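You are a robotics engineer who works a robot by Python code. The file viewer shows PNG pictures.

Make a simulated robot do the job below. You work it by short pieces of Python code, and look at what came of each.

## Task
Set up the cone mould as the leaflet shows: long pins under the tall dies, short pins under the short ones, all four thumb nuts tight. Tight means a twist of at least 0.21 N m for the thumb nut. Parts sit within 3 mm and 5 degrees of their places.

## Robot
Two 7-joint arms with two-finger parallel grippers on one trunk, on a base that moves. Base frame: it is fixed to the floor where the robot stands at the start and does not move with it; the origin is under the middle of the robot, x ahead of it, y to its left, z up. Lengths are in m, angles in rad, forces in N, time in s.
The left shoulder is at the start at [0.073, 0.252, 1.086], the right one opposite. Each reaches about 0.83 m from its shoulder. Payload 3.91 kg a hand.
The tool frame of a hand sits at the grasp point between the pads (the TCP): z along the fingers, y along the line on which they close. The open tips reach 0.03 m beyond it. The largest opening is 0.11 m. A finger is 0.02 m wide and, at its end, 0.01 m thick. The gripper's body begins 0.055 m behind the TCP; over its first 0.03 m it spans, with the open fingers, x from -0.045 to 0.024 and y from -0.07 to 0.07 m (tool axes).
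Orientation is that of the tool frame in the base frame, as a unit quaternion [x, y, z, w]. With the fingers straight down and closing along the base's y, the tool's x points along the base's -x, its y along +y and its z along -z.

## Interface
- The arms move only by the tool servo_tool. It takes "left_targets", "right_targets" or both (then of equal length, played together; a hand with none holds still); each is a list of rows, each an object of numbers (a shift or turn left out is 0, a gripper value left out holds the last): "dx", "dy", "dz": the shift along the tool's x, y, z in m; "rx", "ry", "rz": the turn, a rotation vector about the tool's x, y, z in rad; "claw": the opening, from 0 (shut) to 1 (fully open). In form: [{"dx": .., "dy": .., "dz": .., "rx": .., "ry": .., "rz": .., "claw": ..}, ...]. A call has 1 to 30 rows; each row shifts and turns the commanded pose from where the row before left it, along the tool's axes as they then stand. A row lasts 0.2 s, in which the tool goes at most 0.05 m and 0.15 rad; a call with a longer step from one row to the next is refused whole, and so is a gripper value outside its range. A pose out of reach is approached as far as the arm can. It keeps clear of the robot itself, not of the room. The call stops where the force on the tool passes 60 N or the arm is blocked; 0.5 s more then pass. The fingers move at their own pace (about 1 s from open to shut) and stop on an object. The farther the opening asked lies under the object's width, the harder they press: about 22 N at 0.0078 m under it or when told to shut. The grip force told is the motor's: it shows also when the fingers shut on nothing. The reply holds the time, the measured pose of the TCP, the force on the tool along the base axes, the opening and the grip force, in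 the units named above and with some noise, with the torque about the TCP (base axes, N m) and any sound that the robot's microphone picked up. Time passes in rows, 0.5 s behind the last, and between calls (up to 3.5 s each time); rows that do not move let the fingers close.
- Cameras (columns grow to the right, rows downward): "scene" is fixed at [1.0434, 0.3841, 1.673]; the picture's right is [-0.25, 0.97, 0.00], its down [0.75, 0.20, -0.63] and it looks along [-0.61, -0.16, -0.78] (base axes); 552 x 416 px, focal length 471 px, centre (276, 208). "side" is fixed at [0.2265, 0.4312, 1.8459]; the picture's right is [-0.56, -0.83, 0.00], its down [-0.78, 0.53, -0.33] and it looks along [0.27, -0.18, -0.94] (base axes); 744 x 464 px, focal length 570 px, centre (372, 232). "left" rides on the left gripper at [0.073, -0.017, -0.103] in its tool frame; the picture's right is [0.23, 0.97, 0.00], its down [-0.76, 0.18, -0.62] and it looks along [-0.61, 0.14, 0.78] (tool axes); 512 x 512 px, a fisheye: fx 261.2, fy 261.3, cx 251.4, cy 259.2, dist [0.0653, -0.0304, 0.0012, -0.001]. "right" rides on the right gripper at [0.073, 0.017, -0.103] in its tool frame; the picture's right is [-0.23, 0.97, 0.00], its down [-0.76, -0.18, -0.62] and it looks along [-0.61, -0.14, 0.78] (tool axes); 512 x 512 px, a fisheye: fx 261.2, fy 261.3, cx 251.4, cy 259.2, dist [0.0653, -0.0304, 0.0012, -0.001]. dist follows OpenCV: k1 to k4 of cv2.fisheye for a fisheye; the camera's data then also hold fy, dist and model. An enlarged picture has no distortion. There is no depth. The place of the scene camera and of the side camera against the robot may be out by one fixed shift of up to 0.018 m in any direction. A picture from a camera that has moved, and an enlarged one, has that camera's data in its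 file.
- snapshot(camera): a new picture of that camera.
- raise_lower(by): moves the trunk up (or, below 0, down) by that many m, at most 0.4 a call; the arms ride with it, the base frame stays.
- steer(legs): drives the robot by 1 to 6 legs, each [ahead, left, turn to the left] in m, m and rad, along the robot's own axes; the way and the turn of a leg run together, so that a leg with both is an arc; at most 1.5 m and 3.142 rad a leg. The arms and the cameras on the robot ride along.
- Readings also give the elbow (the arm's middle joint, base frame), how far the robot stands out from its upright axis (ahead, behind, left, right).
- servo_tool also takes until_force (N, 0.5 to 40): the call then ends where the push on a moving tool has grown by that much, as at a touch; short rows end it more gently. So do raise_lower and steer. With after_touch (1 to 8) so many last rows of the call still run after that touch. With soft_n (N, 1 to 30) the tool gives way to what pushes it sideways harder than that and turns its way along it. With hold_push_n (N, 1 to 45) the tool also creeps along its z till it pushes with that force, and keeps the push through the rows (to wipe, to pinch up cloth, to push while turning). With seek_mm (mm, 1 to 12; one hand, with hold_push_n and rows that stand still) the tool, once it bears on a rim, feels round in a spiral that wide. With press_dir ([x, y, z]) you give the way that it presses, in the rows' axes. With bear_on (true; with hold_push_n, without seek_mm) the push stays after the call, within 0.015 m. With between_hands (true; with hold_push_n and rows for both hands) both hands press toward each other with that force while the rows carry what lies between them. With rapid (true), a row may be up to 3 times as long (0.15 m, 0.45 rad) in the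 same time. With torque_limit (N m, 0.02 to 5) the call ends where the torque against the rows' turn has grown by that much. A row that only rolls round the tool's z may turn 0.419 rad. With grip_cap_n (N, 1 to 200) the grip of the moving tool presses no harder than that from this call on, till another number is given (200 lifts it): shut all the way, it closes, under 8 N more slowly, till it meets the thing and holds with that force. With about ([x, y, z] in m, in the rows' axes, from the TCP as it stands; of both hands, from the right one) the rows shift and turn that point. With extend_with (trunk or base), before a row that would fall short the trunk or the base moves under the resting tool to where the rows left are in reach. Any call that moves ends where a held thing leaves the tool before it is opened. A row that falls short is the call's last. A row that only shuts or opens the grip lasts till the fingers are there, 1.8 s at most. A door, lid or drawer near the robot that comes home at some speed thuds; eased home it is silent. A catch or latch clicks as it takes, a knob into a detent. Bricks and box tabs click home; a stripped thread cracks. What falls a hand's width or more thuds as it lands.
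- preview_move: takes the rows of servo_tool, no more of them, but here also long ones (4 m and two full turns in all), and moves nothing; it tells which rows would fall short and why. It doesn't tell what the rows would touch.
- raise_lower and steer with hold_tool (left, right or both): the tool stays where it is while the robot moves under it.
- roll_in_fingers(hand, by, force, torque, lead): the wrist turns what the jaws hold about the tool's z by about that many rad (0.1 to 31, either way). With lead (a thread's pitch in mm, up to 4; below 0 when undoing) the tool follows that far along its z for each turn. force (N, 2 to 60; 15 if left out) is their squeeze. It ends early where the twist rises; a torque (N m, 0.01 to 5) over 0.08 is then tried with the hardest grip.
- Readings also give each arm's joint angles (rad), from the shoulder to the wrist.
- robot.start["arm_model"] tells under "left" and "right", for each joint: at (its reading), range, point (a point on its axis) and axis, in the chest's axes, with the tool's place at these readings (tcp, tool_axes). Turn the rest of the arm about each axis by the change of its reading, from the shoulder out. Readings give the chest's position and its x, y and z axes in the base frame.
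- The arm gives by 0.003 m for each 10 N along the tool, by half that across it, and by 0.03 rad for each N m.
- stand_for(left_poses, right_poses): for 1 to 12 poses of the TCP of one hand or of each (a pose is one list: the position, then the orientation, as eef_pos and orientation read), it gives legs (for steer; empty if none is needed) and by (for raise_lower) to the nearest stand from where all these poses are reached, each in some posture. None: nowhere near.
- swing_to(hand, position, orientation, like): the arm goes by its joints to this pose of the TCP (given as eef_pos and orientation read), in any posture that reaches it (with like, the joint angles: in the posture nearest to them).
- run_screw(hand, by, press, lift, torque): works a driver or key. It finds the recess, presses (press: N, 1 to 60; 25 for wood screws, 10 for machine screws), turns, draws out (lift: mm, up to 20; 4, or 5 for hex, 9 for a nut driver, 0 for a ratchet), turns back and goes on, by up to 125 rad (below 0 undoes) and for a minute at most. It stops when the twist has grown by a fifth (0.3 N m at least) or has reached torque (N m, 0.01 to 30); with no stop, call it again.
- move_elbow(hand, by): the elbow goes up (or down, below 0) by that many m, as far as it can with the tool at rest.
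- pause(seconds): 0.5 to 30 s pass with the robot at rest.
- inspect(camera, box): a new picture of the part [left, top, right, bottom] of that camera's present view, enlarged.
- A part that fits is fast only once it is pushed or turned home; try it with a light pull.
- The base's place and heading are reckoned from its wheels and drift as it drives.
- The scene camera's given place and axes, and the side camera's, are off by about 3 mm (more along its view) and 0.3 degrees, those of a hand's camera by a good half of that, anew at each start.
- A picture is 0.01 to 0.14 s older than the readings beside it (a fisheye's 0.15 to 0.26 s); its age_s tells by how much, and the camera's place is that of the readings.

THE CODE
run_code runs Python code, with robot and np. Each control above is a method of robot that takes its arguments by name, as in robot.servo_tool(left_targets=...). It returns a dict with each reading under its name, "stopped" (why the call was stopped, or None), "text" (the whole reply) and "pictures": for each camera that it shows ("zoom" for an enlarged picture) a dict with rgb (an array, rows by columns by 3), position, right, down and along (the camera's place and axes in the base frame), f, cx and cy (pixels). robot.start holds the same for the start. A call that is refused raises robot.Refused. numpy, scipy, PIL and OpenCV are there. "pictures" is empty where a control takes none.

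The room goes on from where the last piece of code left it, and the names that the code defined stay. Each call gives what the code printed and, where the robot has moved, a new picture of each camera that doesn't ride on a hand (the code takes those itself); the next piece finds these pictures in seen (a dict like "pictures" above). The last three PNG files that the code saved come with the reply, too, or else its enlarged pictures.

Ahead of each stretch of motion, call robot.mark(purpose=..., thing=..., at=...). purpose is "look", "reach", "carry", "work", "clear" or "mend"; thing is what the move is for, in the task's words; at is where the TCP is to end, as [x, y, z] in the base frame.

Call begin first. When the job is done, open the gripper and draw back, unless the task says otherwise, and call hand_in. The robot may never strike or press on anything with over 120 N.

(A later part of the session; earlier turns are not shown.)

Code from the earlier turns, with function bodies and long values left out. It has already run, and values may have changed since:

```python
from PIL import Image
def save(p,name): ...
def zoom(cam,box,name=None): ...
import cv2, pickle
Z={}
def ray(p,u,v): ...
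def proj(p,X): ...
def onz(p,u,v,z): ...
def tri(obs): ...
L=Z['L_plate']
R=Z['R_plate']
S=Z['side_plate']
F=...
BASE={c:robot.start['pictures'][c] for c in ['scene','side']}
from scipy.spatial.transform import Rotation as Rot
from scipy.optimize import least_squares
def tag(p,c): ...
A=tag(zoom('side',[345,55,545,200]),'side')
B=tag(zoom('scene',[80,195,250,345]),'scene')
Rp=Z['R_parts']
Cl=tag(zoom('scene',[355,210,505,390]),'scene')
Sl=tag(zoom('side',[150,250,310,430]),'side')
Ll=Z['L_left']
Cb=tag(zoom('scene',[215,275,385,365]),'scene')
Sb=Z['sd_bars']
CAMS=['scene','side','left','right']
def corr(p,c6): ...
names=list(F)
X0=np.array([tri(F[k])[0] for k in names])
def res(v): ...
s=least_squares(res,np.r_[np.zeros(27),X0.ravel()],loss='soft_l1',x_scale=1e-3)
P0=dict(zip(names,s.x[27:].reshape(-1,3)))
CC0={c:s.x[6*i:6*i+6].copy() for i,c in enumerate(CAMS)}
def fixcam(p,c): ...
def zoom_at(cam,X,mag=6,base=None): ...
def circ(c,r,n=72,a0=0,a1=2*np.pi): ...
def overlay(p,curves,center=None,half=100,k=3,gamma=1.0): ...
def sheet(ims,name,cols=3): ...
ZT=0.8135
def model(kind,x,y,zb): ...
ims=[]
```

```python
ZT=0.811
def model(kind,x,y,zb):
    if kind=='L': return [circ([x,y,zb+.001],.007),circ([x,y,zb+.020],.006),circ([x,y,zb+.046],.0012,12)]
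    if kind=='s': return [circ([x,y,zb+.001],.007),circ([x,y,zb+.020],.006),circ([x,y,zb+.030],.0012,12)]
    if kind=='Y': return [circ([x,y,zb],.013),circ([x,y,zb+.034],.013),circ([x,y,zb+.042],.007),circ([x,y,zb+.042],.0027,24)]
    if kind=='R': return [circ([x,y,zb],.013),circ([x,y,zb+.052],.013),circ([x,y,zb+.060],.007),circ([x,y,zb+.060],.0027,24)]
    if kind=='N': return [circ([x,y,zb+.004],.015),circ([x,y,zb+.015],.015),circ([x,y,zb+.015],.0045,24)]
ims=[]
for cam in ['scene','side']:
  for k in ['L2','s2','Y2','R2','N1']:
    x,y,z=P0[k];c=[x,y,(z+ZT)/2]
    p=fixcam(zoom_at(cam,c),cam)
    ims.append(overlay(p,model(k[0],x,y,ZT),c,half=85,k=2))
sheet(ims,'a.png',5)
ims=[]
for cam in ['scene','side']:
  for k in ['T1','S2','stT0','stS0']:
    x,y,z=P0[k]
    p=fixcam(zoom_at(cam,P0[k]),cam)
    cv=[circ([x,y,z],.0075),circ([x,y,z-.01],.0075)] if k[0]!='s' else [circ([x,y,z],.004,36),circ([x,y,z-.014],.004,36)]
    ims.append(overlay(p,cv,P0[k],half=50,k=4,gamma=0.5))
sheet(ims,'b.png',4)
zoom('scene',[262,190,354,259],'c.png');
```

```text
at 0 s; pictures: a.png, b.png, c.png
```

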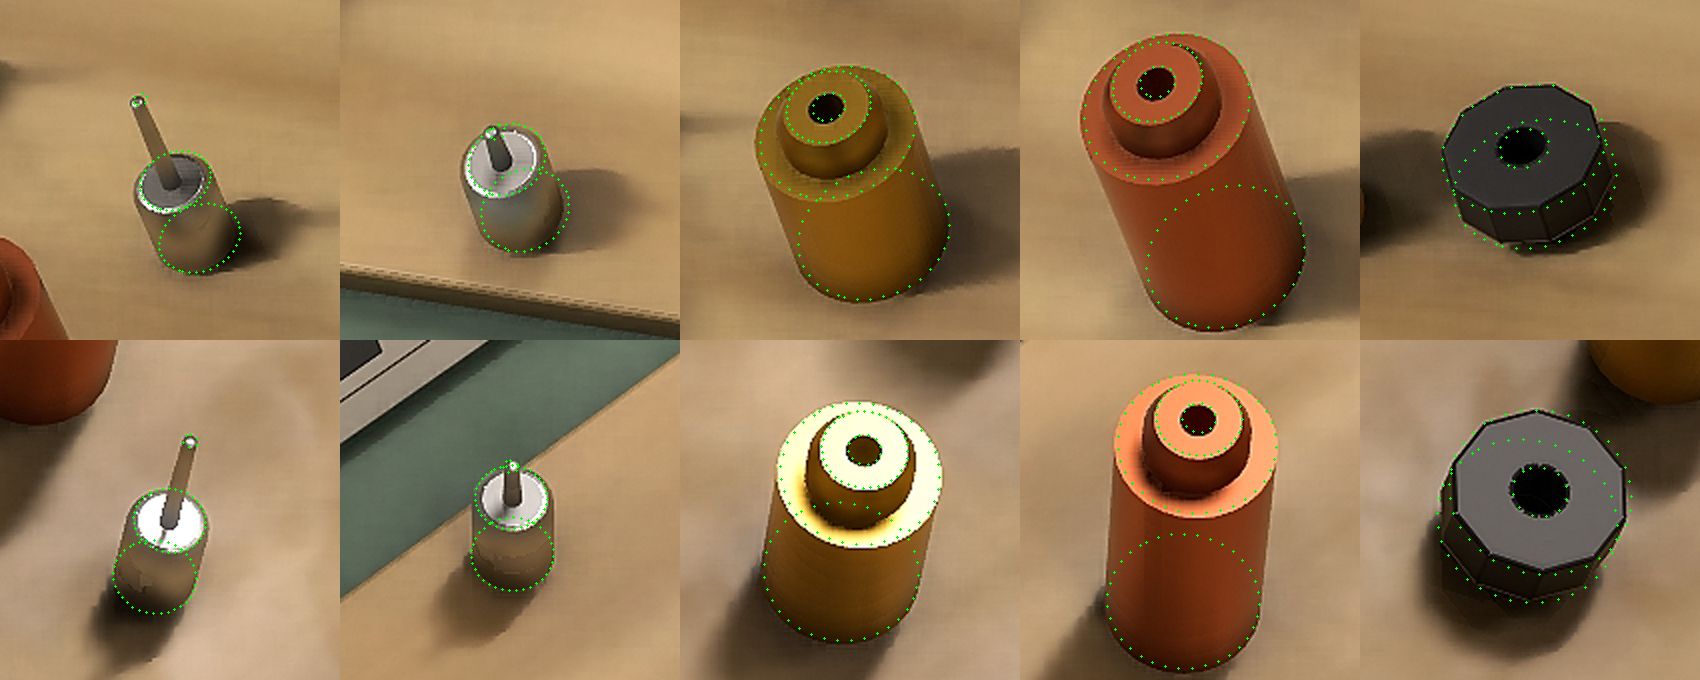

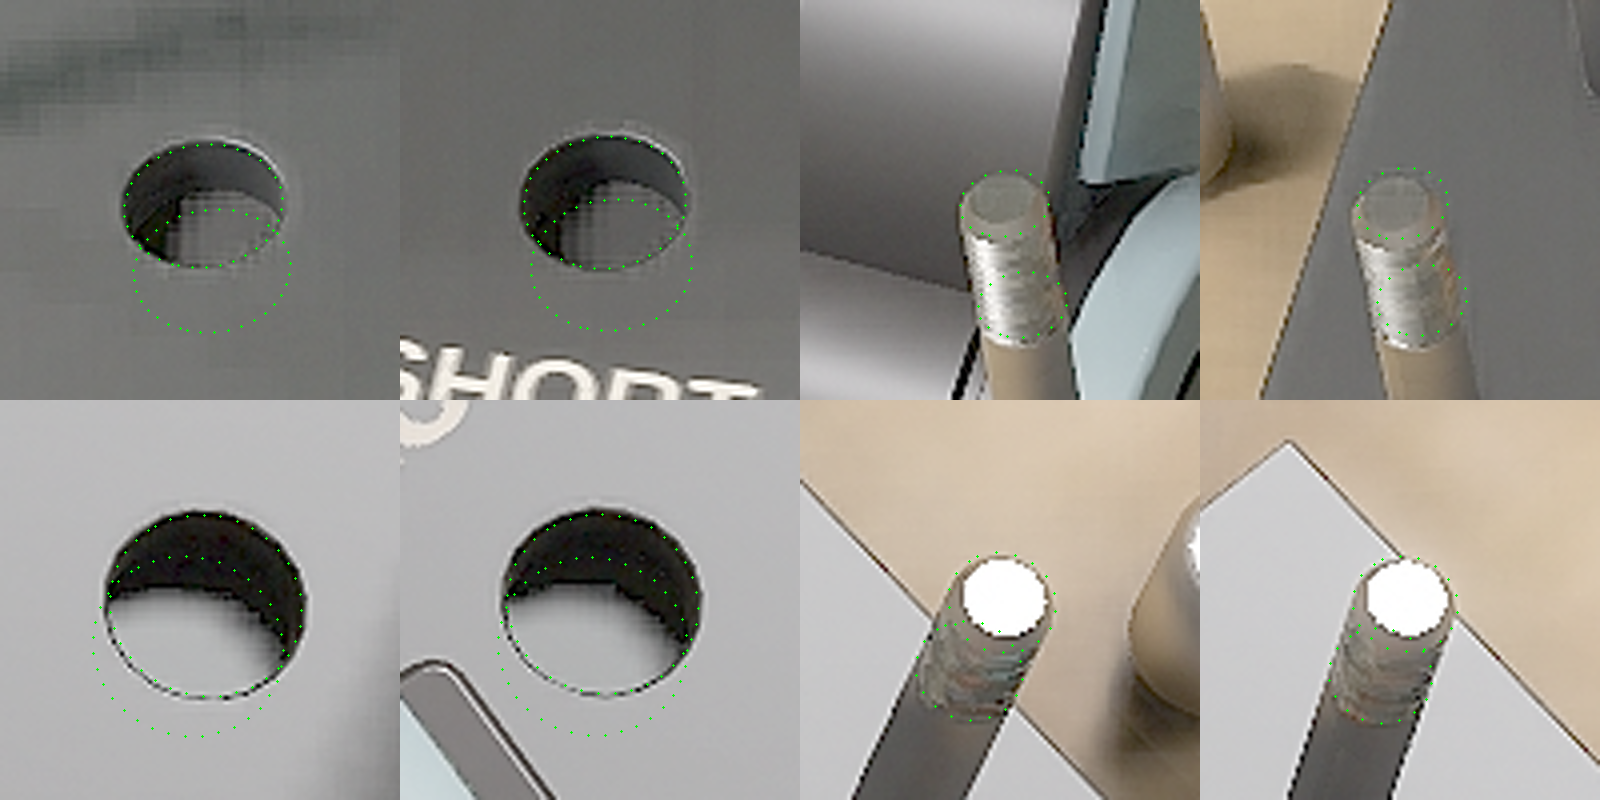

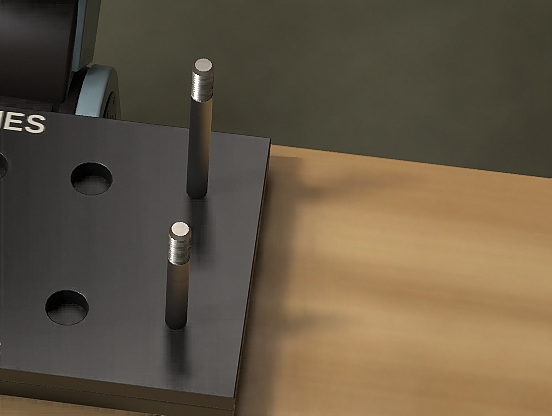

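```python
zoom('scene',[275,55,405,155],'a.png')
zoom('scene',[110,10,240,110],'b.png')
zoom('scene',[380,0,552,260],'c.png');
```

```text
at 0 s; pictures: a.png, b.png, c.png
```

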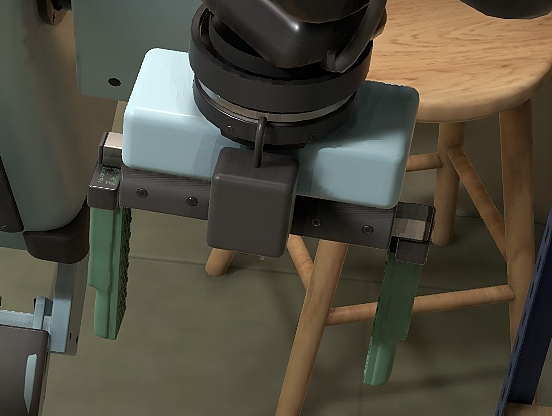

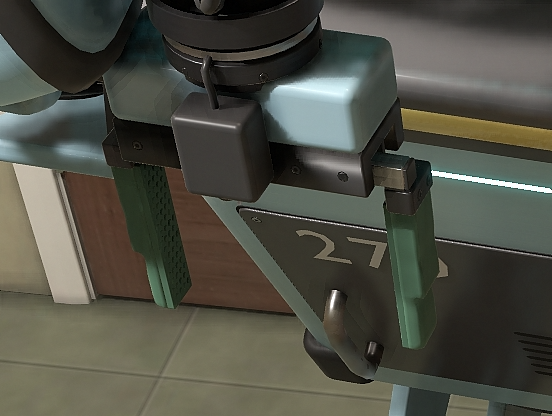

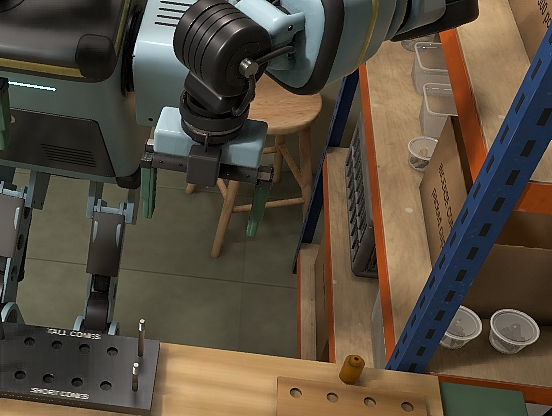

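```python
U=fixcam(zoom('scene',[380,0,552,260]),'scene')
for uv in [(386,368),(428,372),(470,190),(552,20),(552,130)]:
    print(uv,[onz(U,*uv,z)[:2] for z in (0.8,0.9,1.0,1.1,1.2,1.3)])
U2=fixcam(zoom('left',[310,60,512,230],'a.png'),'left')
U3=fixcam(zoom('side',[80,380,320,464],'b.png'),'side')
U4=fixcam(zoom('right',[370,0,512,140],'c.png'),'right')
sc=fixcam(BASE['scene'],'scene');sd=fixcam(BASE['side'],'side')
print('leaflet', tri([(sc,77,385),(sd,340,-30)]), tri([(sc,156,352),(sd,369,102)]), tri([(sc,380,390),(sd,201,221)]))
```

```text
(386, 368) [array([0.3204, 0.6125]), array([0.4034, 0.5867]), array([0.4864, 0.561 ]), array([0.5693, 0.5353]), array([0.6523, 0.5096]), array([0.7352, 0.4838])]
(428, 372) [array([0.3126, 0.671 ]), array([0.3964, 0.6385]), array([0.4803, 0.6061]), array([0.5641, 0.5737]), array([0.648 , 0.5412]), array([0.7318, 0.5088])]
(470, 190) [array([-0.1176,  0.7457]), array([0.0156, 0.7047]), array([0.1487, 0.6637]), array([0.2819, 0.6227]), array([0.415 , 0.5817]), array([0.5482, 0.5407])]
(552, 20) [array([-0.7749,  0.9493]), array([-0.5664,  0.885 ]), array([-0.3579,  0.8206]), array([-0.1494,  0.7563]), array([0.0591, 0.692 ]), array([0.2676, 0.6276])]
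(552, 130) [array([-0.34  ,  0.9051]), array([-0.1813,  0.8458]), array([-0.0227,  0.7865]), array([0.136 , 0.7273]), array([0.2946, 0.668 ]), array([0.4532, 0.6087])]
leaflet (array([0.9005, 0.0602, 1.0236]), [np.float64(11.7), np.float64(11.7)]) (array([0.7608, 0.0817, 0.8075]), [np.float64(0.1), np.float64(0.1)]) (array([0.7239, 0.4995, 0.8046]), [np.float64(1.9), np.float64(1.9)])
at 0 s; pictures: a.png, b.png, c.png
```

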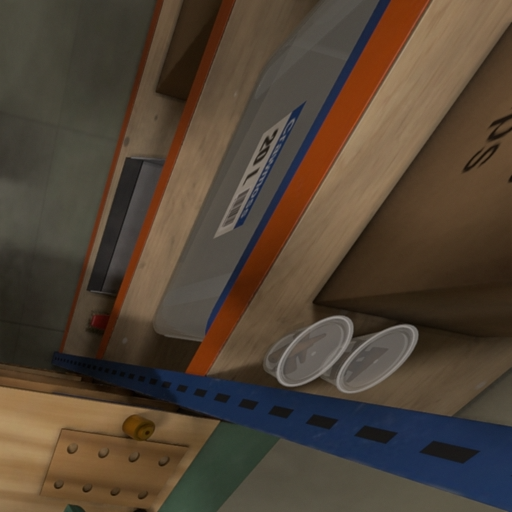

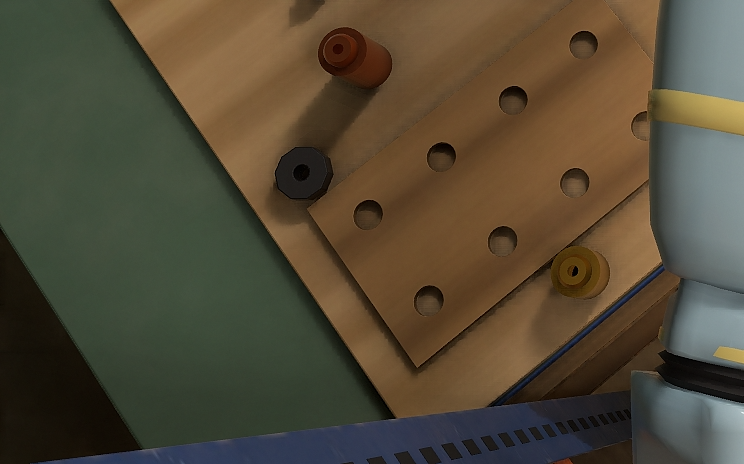

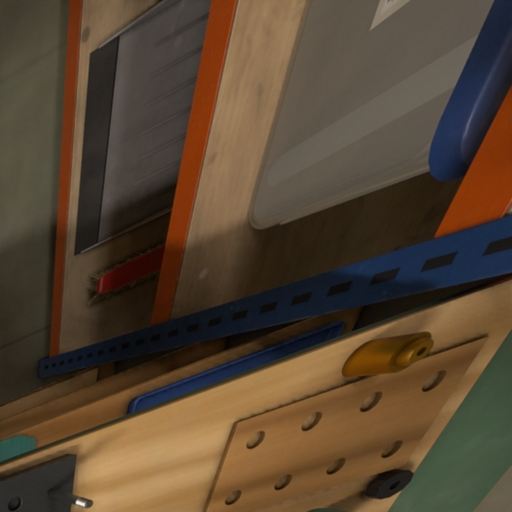

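```python
def line2(p,u,v):
    o,d=ray(p,u,v); return o[:2],d[:2]/np.linalg.norm(d[:2])
def isect(a,b):
    t=np.linalg.solve(np.c_[a[1],-b[1]],b[0]-a[0]); return a[0]+t[0]*a[1]
for nm,l in [('L near',line2(U2,505,424)),('L far',line2(U2,505,500)),('R near',line2(U4,505,219)),('R far',line2(U4,505,277)),('side',line2(U3,400,418))]:
    print(nm,isect(l,line2(U,470,190)),isect(l,line2(U,552,130)))
# shelf beams (orange) front edge
for uv in [(195,372),(390,0)]:
    print(uv,[onz(U2,*uv,z)[:2] for z in (0.6,0.7,0.8,0.9)])
AM=robot.start['arm_model']
def fk(hand,q,chest):
    m=AM[hand];T=np.eye(4);pts=[]
    for i in range(7):
        p=np.array(m['point'][i]);a=np.array(m['axis'][i]);a=a/np.linalg.norm(a)
        pts.append((T@np.r_[p,1])[:3])
        Rm=Rot.from_rotvec(a*(q[i]-m['at'][i])).as_matrix();E=np.eye(4);E[:3,:3]=Rm;E[:3,3]=p-Rm@p;T=T@E
    tcp=(T@np.r_[m['tcp'],1])[:3];Rt=T[:3,:3]@np.array(m['tool_axes']).T
    cp,ca=chest;ca=np.array(ca).T
    return np.array(cp)+ca@tcp,ca@Rt,np.array(cp)+np.array(pts)@ca.T
CH=(robot.start['chest position'],robot.start['chest axes'])
for h in ['left','right']:
    print(fk(h,robot.start[h+'_joint angles'],CH))
```

```text
L near [0.2843 0.622 ] [0.2787 0.6739]
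L far [0.3179 0.6116] [0.318  0.6593]
R near [0.286  0.6215] [0.2857 0.6713]
R far [0.3233 0.61  ] [0.3261 0.6562]
side [0.3157 0.6123] [0.3357 0.6526]
(195, 372) [array([0.2663, 0.7559]), array([0.2747, 0.6821]), array([0.2832, 0.6084]), array([0.2916, 0.5346])]
(390, 0) [array([-0.0807,  0.7011]), array([-0.0148,  0.6364]), array([0.0511, 0.5717]), array([0.117, 0.507])]
(array([0.3885, 0.3273, 1.1038]), array([[-1.    , -0.0022, -0.0011],
       [-0.0022,  1.    , -0.001 ],
       [ 0.0012, -0.001 , -1.    ]]), array([[0.0734, 0.1822, 1.0864],
       [0.0734, 0.2522, 1.0864],
       [0.0898, 0.3374, 1.1358],
       [0.1545, 0.5257, 1.2604],
       [0.2407, 0.4745, 1.283 ],
       [0.3887, 0.3275, 1.2939],
       [0.3887, 0.3275, 1.2388]]))
(array([0.3649, 0.0227, 1.1484]), array([[-1.    , -0.0008, -0.0002],
       [-0.0008,  1.    , -0.0007],
       [ 0.0002, -0.0007, -1.    ]]), array([[ 0.0734, -0.1818,  1.0864],
       [ 0.0734, -0.2518,  1.0864],
       [ 0.1685, -0.2595,  1.1156],
       [ 0.3886, -0.2508,  1.1974],
       [ 0.4002, -0.1629,  1.2494],
       [ 0.3649,  0.0227,  1.3383],
       [ 0.3648,  0.0227,  1.2833]]))
at 0 s; pictures: none, as the robot has not moved
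```

```python
def Rtool(psi_deg,tilt_deg=0):
    # fingers down, yaw psi about base z from the start pose; tilt about tool y
    R0=np.array([[-1,0,0],[0,1,0],[0,0,-1.]])
    return Rot.from_euler('z',psi_deg,degrees=True).as_matrix()@R0@Rot.from_euler('y',tilt_deg,degrees=True).as_matrix()
def swivel(pts):
    s,e,w=pts[1],pts[3],pts[5];a=(w-s)/np.linalg.norm(w-s)
    up=np.array([0,0,1.])-a*a[2];up/=np.linalg.norm(up);lf=np.cross(up,a)
    return np.degrees(np.arctan2((e-s)@lf,(e-s)@up))
def ik(hand,pos,Rm,q0,sw=None,chest=None):
    chest=chest or CH
    rg=np.array(AM[hand]['range'])
    def f(q):
        t,R_,pts=fk(hand,q,chest)
        r=list((t-pos)*1000)+list(Rot.from_matrix(R_@Rm.T).as_rotvec()*300)
        if sw is not None: r.append((swivel(pts)-sw)*1.0)
        else: r+=list((q-q0)*0.3)
        return r
    s=least_squares(f,np.clip(q0,rg[:,0]+1e-3,rg[:,1]-1e-3),bounds=(rg[:,0],rg[:,1]))
    return s.x,np.linalg.norm(s.fun[:7 if sw is not None else 6])
def dshelf(p):
    # distance to shelf prism x<0.328,y>0.607
    dx=np.maximum(p[...,0]-0.328,0);dy=np.maximum(0.607-p[...,1],0);return np.hypot(dx,dy)
def clear(hand,q,chest=None):
    t,R_,pts=fk(hand,q,chest or CH);s=np.linspace(0,1,12)[:,None]
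    c1=(dshelf(pts[2]+s*(pts[3]-pts[2]))-0.07).min();c2=dshelf(pts[3])-0.08
    c3=(dshelf(pts[4]+s*(pts[5]-pts[4]))-(0.062-0.012*s[:,0])).min();c4=dshelf(pts[5])-0.065
    box=np.array([[x,y,z] for x in(-.045,.03) for y in np.linspace(-.07,.07,8) for z in(-.055,-.12)]+[[x,y,z] for x in (.05,.10) for y in(-.04,0,.04) for z in(-.09,-.13)])
    c5=dshelf(t+box@R_.T).min()
    return np.round(1000*np.array([c1,c2,c3,c4,c5]))
qL=np.array(robot.start['left_joint angles']);qR=np.array(robot.start['right_joint angles'])
print('start',swivel(fk('left',qL,CH)[2]),swivel(fk('right',qR,CH)[2]),clear('left',qL))
for psi in (-84,96):
  for k in ['L4','T4','stT0','N4','R4','N2','Y4']:
    pos=np.r_[P0[k][:2],0.852 if k[0]!='s' else 0.93];q=qL.copy()
    for sw in (60,40,20,0,-20):
        q,e=ik('left',pos,Rtool(psi),q,sw)
        print(psi,k,sw,np.round(q,2),'err',round(e,1),clear('left',q))
```

```text
start 74.23374554826498 -97.55692806855264 [ 11.   1.  71. 221. 212.]
-84 L4 60 [-0.59  2.19  0.73  1.43  1.91 -1.16 -1.17] err 0.0 [ 25.  15.  43. 207. 184.]
-84 L4 40 [-0.42  2.38  0.33  1.43  2.23 -0.95 -1.3 ] err 0.0 [ 62.  52.  75. 207. 184.]
-84 L4 20 [-0.37  2.57  0.06  1.43  2.58 -0.81 -1.5 ] err 2.7 [105.  95. 111. 206. 183.]
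-84 L4 0 [-0.37  2.57  0.05  1.44  2.6  -0.8  -1.51] err 22.5 [105.  95. 109. 203. 181.]
-84 L4 -20 [-0.37  2.57  0.04  1.44  2.62 -0.79 -1.53] err 42.2 [104.  94. 108. 200. 178.]
-84 T4 60 [-0.5   2.36  0.77  2.21  1.66 -1.04 -0.22] err 0.0 [ 65.  55. 147. 322. 284.]
-84 T4 40 [-0.3   2.57  0.49  2.21  1.81 -0.76 -0.27] err 2.8 [115. 105. 183. 321. 284.]
-84 T4 20 [-0.29  2.57  0.47  2.22  1.82 -0.74 -0.29] err 22.4 [115. 105. 180. 317. 280.]
-84 T4 0 [-0.27  2.57  0.45  2.22  1.82 -0.73 -0.3 ] err 42.0 [114. 104. 178. 312. 276.]
-84 T4 -20 [-0.26  2.57  0.43  2.22  1.83 -0.71 -0.31] err 61.6 [114. 104. 176. 308. 272.]
-84 stT0 60 [-0.8   2.57  1.41  2.07  1.73 -1.4   0.01] err 37.3 [131. 121. 240. 443. 410.]
-84 stT0 40 [-0.71  2.57  1.32  2.08  1.77 -1.32 -0.01] err 49.8 [130. 120. 237. 439. 406.]
-84 stT0 20 [-0.65  2.57  1.25  2.09  1.8  -1.26 -0.03] err 64.9 [129. 119. 235. 434. 402.]
-84 stT0 0 [-0.59  2.57  1.19  2.11  1.83 -1.21 -0.04] err 81.3 [128. 118. 232. 429. 397.]
-84 stT0 -20 [-0.54  2.57  1.14  2.12  1.85 -1.16 -0.06] err 98.5 [127. 117. 229. 424. 393.]
-84 N4 60 [-1.06  2.54  1.01  0.19  2.13 -1.41 -1.91] err 25.7 [121. 111. 105. 238. 231.]
-84 N4 40 [-1.03  2.56  0.65  0.19  2.48 -1.38 -1.93] err 25.7 [121. 111. 110. 238. 231.]
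-84 N4 20 [-0.98  2.57  0.37  0.26  2.74 -1.33 -1.94] err 26.3 [115. 105. 109. 236. 229.]
-84 N4 0 [-0.94  2.57  0.23  0.32  2.86 -1.3  -1.96] err 32.0 [112. 102. 108. 232. 226.]
-84 N4 -20 [-0.93  2.57  0.21  0.34  2.86 -1.29 -1.95] err 45.3 [111. 101. 108. 232. 226.]
-84 R4 60 [-0.63  2.06  0.71  1.1   1.98 -1.23 -1.6 ] err 0.0 [ -0. -10. -32. 135. 128.]
-84 R4 40 [-0.47  2.21  0.28  1.1   2.32 -1.07 -1.72] err 0.0 [ 23.  13.  -9. 135. 128.]
-84 R4 20 [-0.44  2.39 -0.05  1.1   2.71 -0.96 -1.9 ] err 0.0 [ 56.  46.  25. 135. 128.]
-84 R4 0 [-0.45  2.46 -0.16  1.11  2.86 -0.93 -1.97] err 12.6 [ 70.  60.  40. 136. 127.]
-84 R4 -20 [-0.45  2.47 -0.17  1.12  2.86 -0.92 -1.96] err 32.2 [ 73.  63.  43. 136. 127.]
-84 N2 60 [-0.59  1.98  0.66  1.02  2.   -1.25 -1.76] err 0.0 [-14. -24. -61.  99.  92.]
-84 N2 40 [-0.44  2.12  0.22  1.02  2.34 -1.1  -1.86] err 0.0 [  5.  -5. -47.  99.  92.]
-84 N2 20 [-0.43  2.29 -0.11  1.02  2.72 -1.   -2.03] err 0.0 [ 32.  22. -19.  99.  92.]
-84 N2 0 [-0.44  2.35 -0.21  1.03  2.86 -0.97 -2.09] err 13.0 [ 44.  34.  -6. 100.  91.]
-84 N2 -20 [-0.44  2.36 -0.22  1.04  2.86 -0.96 -2.09] err 32.6 [ 46.  36.  -3. 100.  91.]
-84 Y4 60 [-1.15  1.42  1.53  1.9   1.54 -1.42 -1.28] err 23.8 [-49. -59. -52.  -8.   0.]
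-84 Y4 40 [-1.15  1.42  1.52  1.9   1.53 -1.41 -1.28] err 43.7 [-49. -59. -52.  -9.   0.]
-84 Y4 20 [-1.15  1.42  1.52  1.9   1.53 -1.4  -1.28] err 63.6 [-49. -59. -53.  -9.   0.]
-84 Y4 0 [-1.15  1.42  1.51  1.9   1.53 -1.4  -1.28] err 83.4 [-49. -59. -53. -10.   0.]
-84 Y4 -20 [-1.15  1.42  1.5   1.9   1.53 -1.39 -1.28] err 103.3 [-49. -59. -53. -11.   0.]
96 L4 60 [-0.59  2.19  0.73  1.43  1.91 -1.16  1.98] err 0.0 [ 25.  15.  43. 207. 190.]
96 L4 40 [-0.42  2.38  0.33  1.43  2.23 -0.95  1.84] err 0.0 [ 62.  52.  75. 207. 190.]
96 L4 20 [-0.37  2.57  0.06  1.43  2.58 -0.81  1.65] err 2.7 [105.  95. 111. 206. 189.]
96 L4 0 [-0.37  2.57  0.05  1.44  2.6  -0.8   1.63] err 22.4 [105.  95. 109. 203. 186.]
96 L4 -20 [-0.37  2.57  0.04  1.44  2.62 -0.79  1.61] err 42.2 [104.  94. 108. 200. 183.]
96 T4 60 [-0.5   2.36  0.77  2.21  1.66 -1.04  2.93] err 0.0 [ 64.  54. 146. 322. 339.]
96 T4 40 [-0.3   2.57  0.49  2.21  1.81 -0.76  2.87] err 2.8 [115. 105. 182. 321. 339.]
96 T4 20 [-0.29  2.57  0.47  2.22  1.82 -0.74  2.85] err 22.4 [115. 105. 180. 317. 335.]
96 T4 0 [-0.27  2.57  0.45  2.22  1.82 -0.72  2.84] err 42.0 [114. 104. 178. 312. 331.]
96 T4 -20 [-0.26  2.57  0.43  2.23  1.83 -0.71  2.83] err 61.6 [114. 104. 176. 308. 327.]
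96 stT0 60 [-0.7   2.57  1.3   2.02  1.83 -1.32  3.  ] err 45.6 [130. 120. 236. 438. 456.]
96 stT0 40 [-0.64  2.57  1.24  2.04  1.86 -1.26  3.  ] err 54.6 [128. 118. 233. 433. 452.]
96 stT0 20 [-0.59  2.57  1.18  2.06  1.88 -1.21  3.  ] err 67.5 [127. 117. 231. 428. 449.]
96 stT0 0 [-0.55  2.57  1.14  2.08  1.89 -1.17  3.  ] err 82.7 [127. 117. 229. 424. 446.]
96 stT0 -20 [-0.51  2.57  1.1   2.09  1.9  -1.13  3.  ] err 99.3 [126. 116. 227. 420. 443.]
96 N4 60 [-1.06  2.54  1.01  0.19  2.13 -1.41  1.23] err 25.7 [121. 111. 105. 238. 229.]
96 N4 40 [-1.03  2.56  0.65  0.19  2.48 -1.38  1.21] err 25.7 [121. 111. 109. 238. 229.]
96 N4 20 [-0.98  2.57  0.37  0.26  2.74 -1.33  1.2 ] err 26.3 [115. 105. 109. 236. 228.]
96 N4 0 [-0.94  2.57  0.23  0.31  2.86 -1.3   1.18] err 32.0 [112. 102. 108. 232. 225.]
96 N4 -20 [-0.93  2.57  0.21  0.34  2.86 -1.29  1.19] err 45.3 [111. 101. 108. 232. 224.]
96 R4 60 [-0.63  2.06  0.71  1.1   1.98 -1.23  1.54] err 0.0 [ -0. -10. -32. 135. 126.]
96 R4 40 [-0.47  2.21  0.28  1.1   2.32 -1.07  1.43] err 0.0 [ 23.  13.  -9. 135. 126.]
96 R4 20 [-0.44  2.39 -0.05  1.1   2.71 -0.96  1.25] err 0.0 [ 56.  46.  25. 135. 126.]
96 R4 0 [-0.45  2.46 -0.16  1.11  2.86 -0.93  1.17] err 12.6 [ 70.  60.  40. 136. 126.]
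96 R4 -20 [-0.45  2.47 -0.17  1.12  2.86 -0.92  1.18] err 32.2 [ 73.  63.  43. 136. 126.]
96 N2 60 [-0.59  1.98  0.66  1.02  2.   -1.25  1.38] err 0.0 [-14. -24. -61.  99.  90.]
96 N2 40 [-0.44  2.12  0.22  1.02  2.34 -1.1   1.28] err 0.0 [  5.  -5. -47.  99.  90.]
96 N2 20 [-0.43  2.29 -0.11  1.02  2.72 -1.    1.11] err 0.0 [ 32.  22. -19.  99.  90.]
96 N2 0 [-0.44  2.35 -0.21  1.03  2.86 -0.97  1.05] err 13.0 [ 44.  34.  -6. 100.  90.]
96 N2 -20 [-0.44  2.36 -0.22  1.04  2.86 -0.96  1.05] err 32.6 [ 46.  36.  -3. 100.  90.]
96 Y4 60 [-1.15  1.42  1.53  1.9   1.54 -1.42  1.86] err 23.8 [-49. -59. -52.  -9.   6.]
96 Y4 40 [-1.15  1.42  1.52  1.9   1.53 -1.41  1.86] err 43.7 [-49. -59. -52.  -9.   6.]
96 Y4 20 [-1.15  1.42  1.52  1.9   1.53 -1.4   1.86] err 63.6 [-49. -59. -53. -10.   6.]
96 Y4 0 [-1.15  1.42  1.51  1.9   1.53 -1.4   1.86] err 83.4 [-49. -59. -53. -10.   5.]
96 Y4 -20 [-1.15  1.42  1.5   1.9   1.53 -1.39  1.86] err 103.3 [-49. -59. -53. -11.   5.]
at 0 s; pictures: none, as the robot has not moved
```

```python
U5=fixcam(zoom('side',[400,130,744,464],'a.png'),'side')
U6=fixcam(zoom('scene',[130,0,330,215],'b.png'),'scene')
U7=fixcam(zoom('right',[110,0,330,190],'c.png'),'right')
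def quat(Rm): return list(Rot.from_matrix(Rm).as_quat())
def pose(k,psi,z=0.852): return list(np.r_[P0[k][:2],z])+quat(Rtool(psi))
r=robot.stand_for(left_poses=[pose(k,-84) for k in ['L4','N4','N2','R4','s4','T4','Y4']],right_poses=[pose(k,96) for k in ['s1','s2','R2','T1','T3','S3','Y1','s3']])
print(r['text'])
r=robot.stand_for(right_poses=[pose(k,96) for k in ['s1','s2','R2','T1','T3','S3','Y1','s3']])
print(r['text'])
print('board corners',onz(sc,140,194,ZT),onz(sc,481,234,ZT),onz(sc,83,327,ZT),onz(sc,503,390,ZT))
```

```text
legs: None
by: None
legs: [[0.075, 0.0, 0.0], [0.0, 0.0, 0.524]]
by: -0.1
board corners [ 0.4064 -0.114   0.811 ] [0.3224 0.6816 0.811 ] [ 0.7509 -0.0754  0.811 ] [0.6709 0.7145 0.811 ]
at 0 s; pictures: scene, side, a.png, b.png, c.png
```

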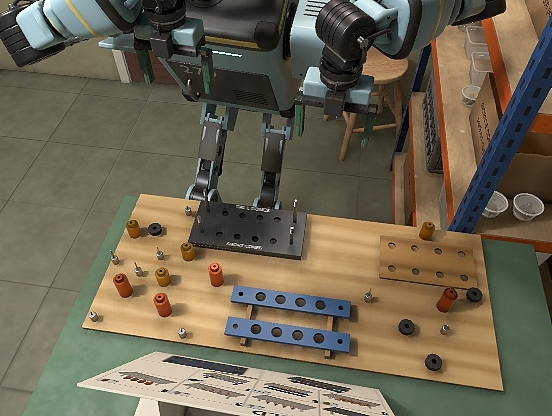

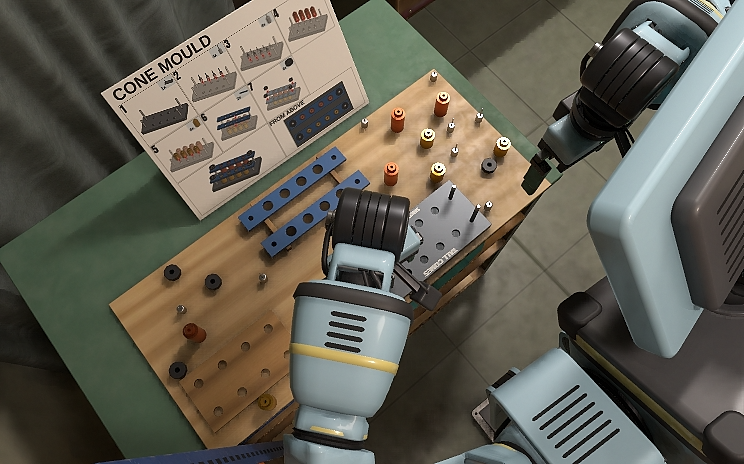

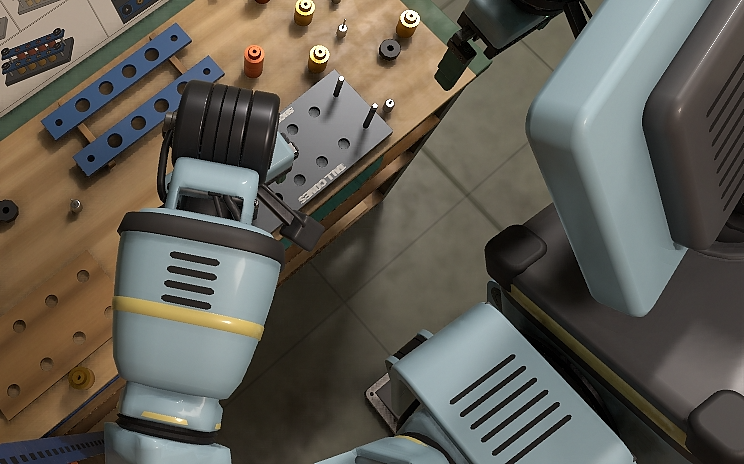

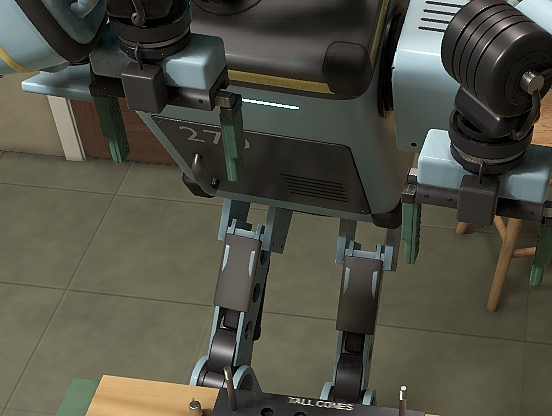

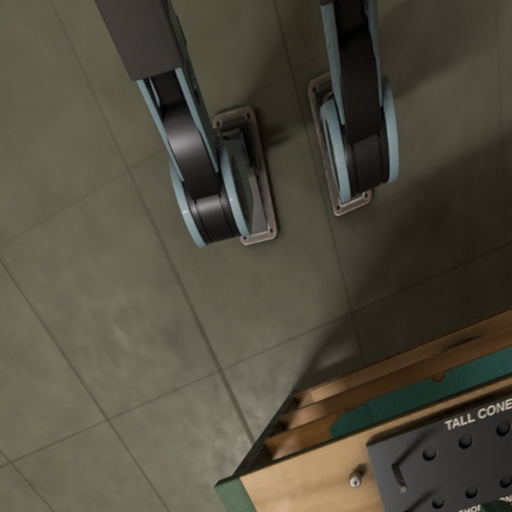

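```python
print('toe L',onz(U7,352,210,0.01),'toe R',onz(U7,260,242,0.01))
print('knee R',tri([(U6,212,375),(U7,210,205)]),'knee L',tri([(U6,352,385),(U7,362,150)]))
print('chest corner R?',[onz(U5,490,255,z) for z in (1.1,1.2,1.3)])
print('head',[onz(U5,530,125,z) for z in (1.3,1.4,1.5)])
print('chest corner L',tri([(U6,345,62),(U5,715,420)]))
print('cabinet foot',onz(U7,295,392,0.0),onz(U7,512,310,0.0),onz(U7,295,392,0.1),onz(U7,512,310,0.1))
print('table corner',onz(U7,215,484,0.805))
def rows_to(hand,cur_p,cur_R,wps):
    rows=[];p=np.array(cur_p);R_=cur_R
    for wp,wR in wps:
        d=R_.T@(np.array(wp)-p);rv=Rot.from_matrix(R_.T@wR).as_rotvec()
        rows.append(dict(dx=d[0],dy=d[1],dz=d[2],rx=rv[0],ry=rv[1],rz=rv[2]));p=np.array(wp);R_=wR
    return [{k:float(v) for k,v in r.items()} for r in rows]
st=robot.start
r=robot.preview_move(left_targets=rows_to('left',st['left_eef_pos'],Rtool(0),[(np.r_[P0['N4'][:2],0.85],Rtool(-84))]))
print(r['text']);print(r.keys())
r=robot.preview_move(left_targets=rows_to('left',st['left_eef_pos'],Rtool(0),[(np.r_[P0['L4'][:2],0.85],Rtool(-84))]))
print(r['text'])
```

```text
toe L [0.0961 0.1129 0.01  ] toe R [ 0.0972 -0.1159  0.01  ]
knee R (array([ 0.1224, -0.1142,  0.4939]), [np.float64(3.2), np.float64(3.2)]) knee L (array([0.1226, 0.117 , 0.5302]), [np.float64(13.5), np.float64(13.5)])
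chest corner R? [array([0.205 , 0.1484, 1.1   ]), array([0.208 , 0.1869, 1.2   ]), array([0.211 , 0.2254, 1.3   ])]
head [array([0.2683, 0.1394, 1.3   ]), array([0.2607, 0.1937, 1.4   ]), array([0.2531, 0.2481, 1.5   ])]
chest corner L (array([-0.0432,  0.0619,  1.0186]), [np.float64(20.7), np.float64(20.7)])
cabinet foot [ 0.4185 -0.1296  0.    ] [0.3688 0.4925 0.    ] [ 0.4082 -0.1162  0.1   ] [0.3625 0.4563 0.1   ]
table corner [ 0.4075 -0.1475  0.805 ]
left hand would fall short: row 1 (row 1: joint 2 at its end (1 is at the shoulder); short by 0.036 m and 0.122 rad; no clear posture reaches the last pose from here; it does with the base 0.1 m ahead and 0.0 to the left; it does with the tool turned by [0.401, -0.332, 0.0] rad about the base axes; with extend_with the robot looks for a place from which the rows are in reach)
dict_keys(['stopped', 'text', 'left hand would fall short', 'pictures'])
every row is in reach
at 0 s; pictures: scene, side
```

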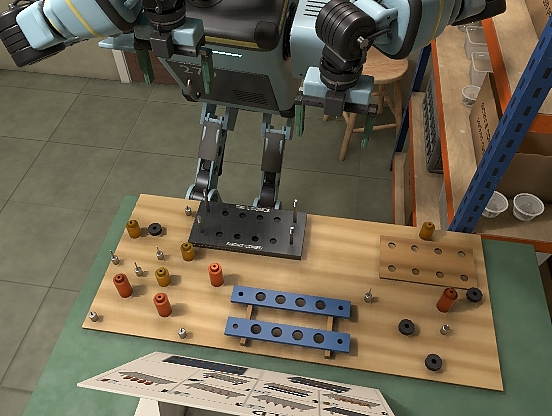

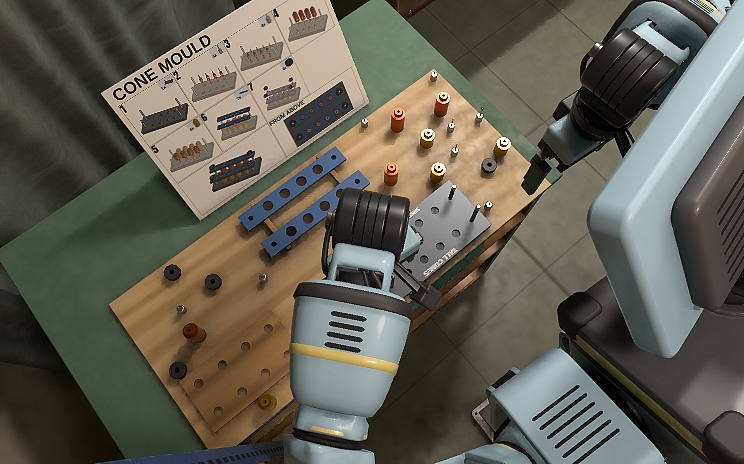

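```python
U8=fixcam(zoom('scene',[400,0,552,115],'a.png'),'scene')
U9=fixcam(zoom('scene',[400,100,552,250],'b.png'),'scene')
im=cv2.resize(BASE['left']['rgb'],None,fx=2,fy=2,interpolation=cv2.INTER_CUBIC);Image.fromarray(im).save('c.png')
```

```text
at 0 s; pictures: a.png, b.png, c.png
```

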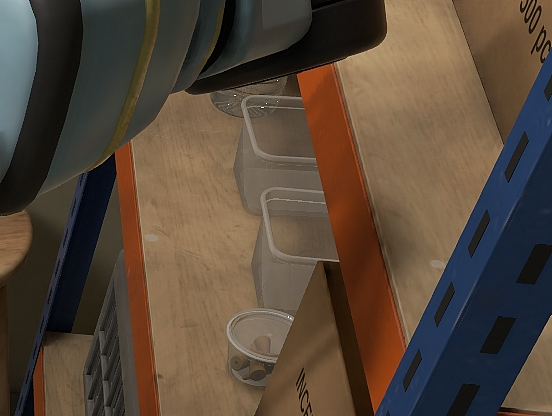

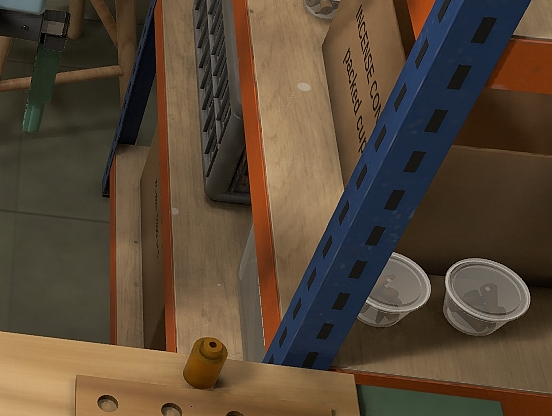

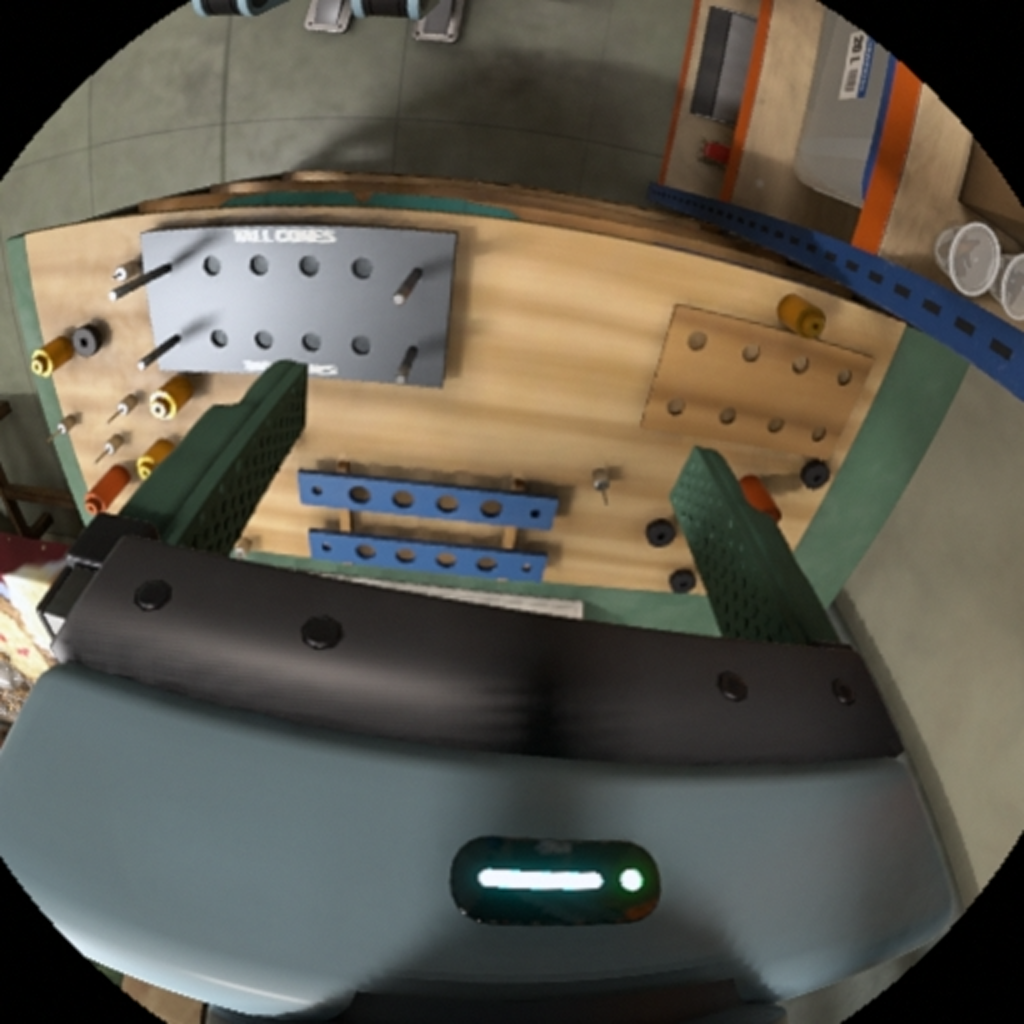

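```python
for z in (1.08,1.1,1.12,1.14,1.16): print(z,onz(U8,335,65,z)[:2],onz(U8,408,345,z)[:2],'side beam',onz(U9,512,40,z)[:2],onz(U9,550,44,z)[:2])
for z in (0.76,0.78,0.8): print(z,onz(U8,130,145,z)[:2],onz(U9,280,320,z)[:2],onz(U2,215,372,z)[:2],onz(U2,430,0,z)[:2])
print('rear upright foot',onz(U9,105,195,0))
# upright inner front edge
for uv in [(300,365),(440,110),(490,10)]: print(isect(line2(U9,*uv),line2(U2,505,500)),isect(line2(U9,*uv),line2(U4,505,277)))
```

```text
1.08 [-0.1269  0.6258] [0.1744 0.6563] side beam [0.2239 0.7006] [0.2217 0.7259]
1.1 [-0.0874  0.6178] [0.2038 0.6472] side beam [0.2516 0.69  ] [0.2495 0.7144]
1.12 [-0.0478  0.6098] [0.2332 0.6382] side beam [0.2792 0.6795] [0.2772 0.703 ]
1.14 [-0.0083  0.6017] [0.2625 0.6291] side beam [0.3069 0.6689] [0.305  0.6916]
1.16 [0.0312 0.5937] [0.2919 0.62  ] side beam [0.3346 0.6584] [0.3327 0.6802]
0.76 [-0.5531  0.5565] [0.2378 0.6351] [0.2731 0.6664] [0.0173 0.6298]
0.78 [-0.5181  0.5528] [0.2555 0.6297] [0.2751 0.6504] [0.0308 0.6155]
0.8 [-0.4831  0.5491] [0.2732 0.6243] [0.2771 0.6343] [0.0443 0.6011]
rear upright foot [-0.6447  0.536   0.    ]
[0.318  0.6412] [0.325  0.6387]
[0.318  0.6456] [0.3253 0.643 ]
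[0.318  0.6442] [0.3252 0.6417]
at 0 s; pictures: none, as the robot has not moved
```

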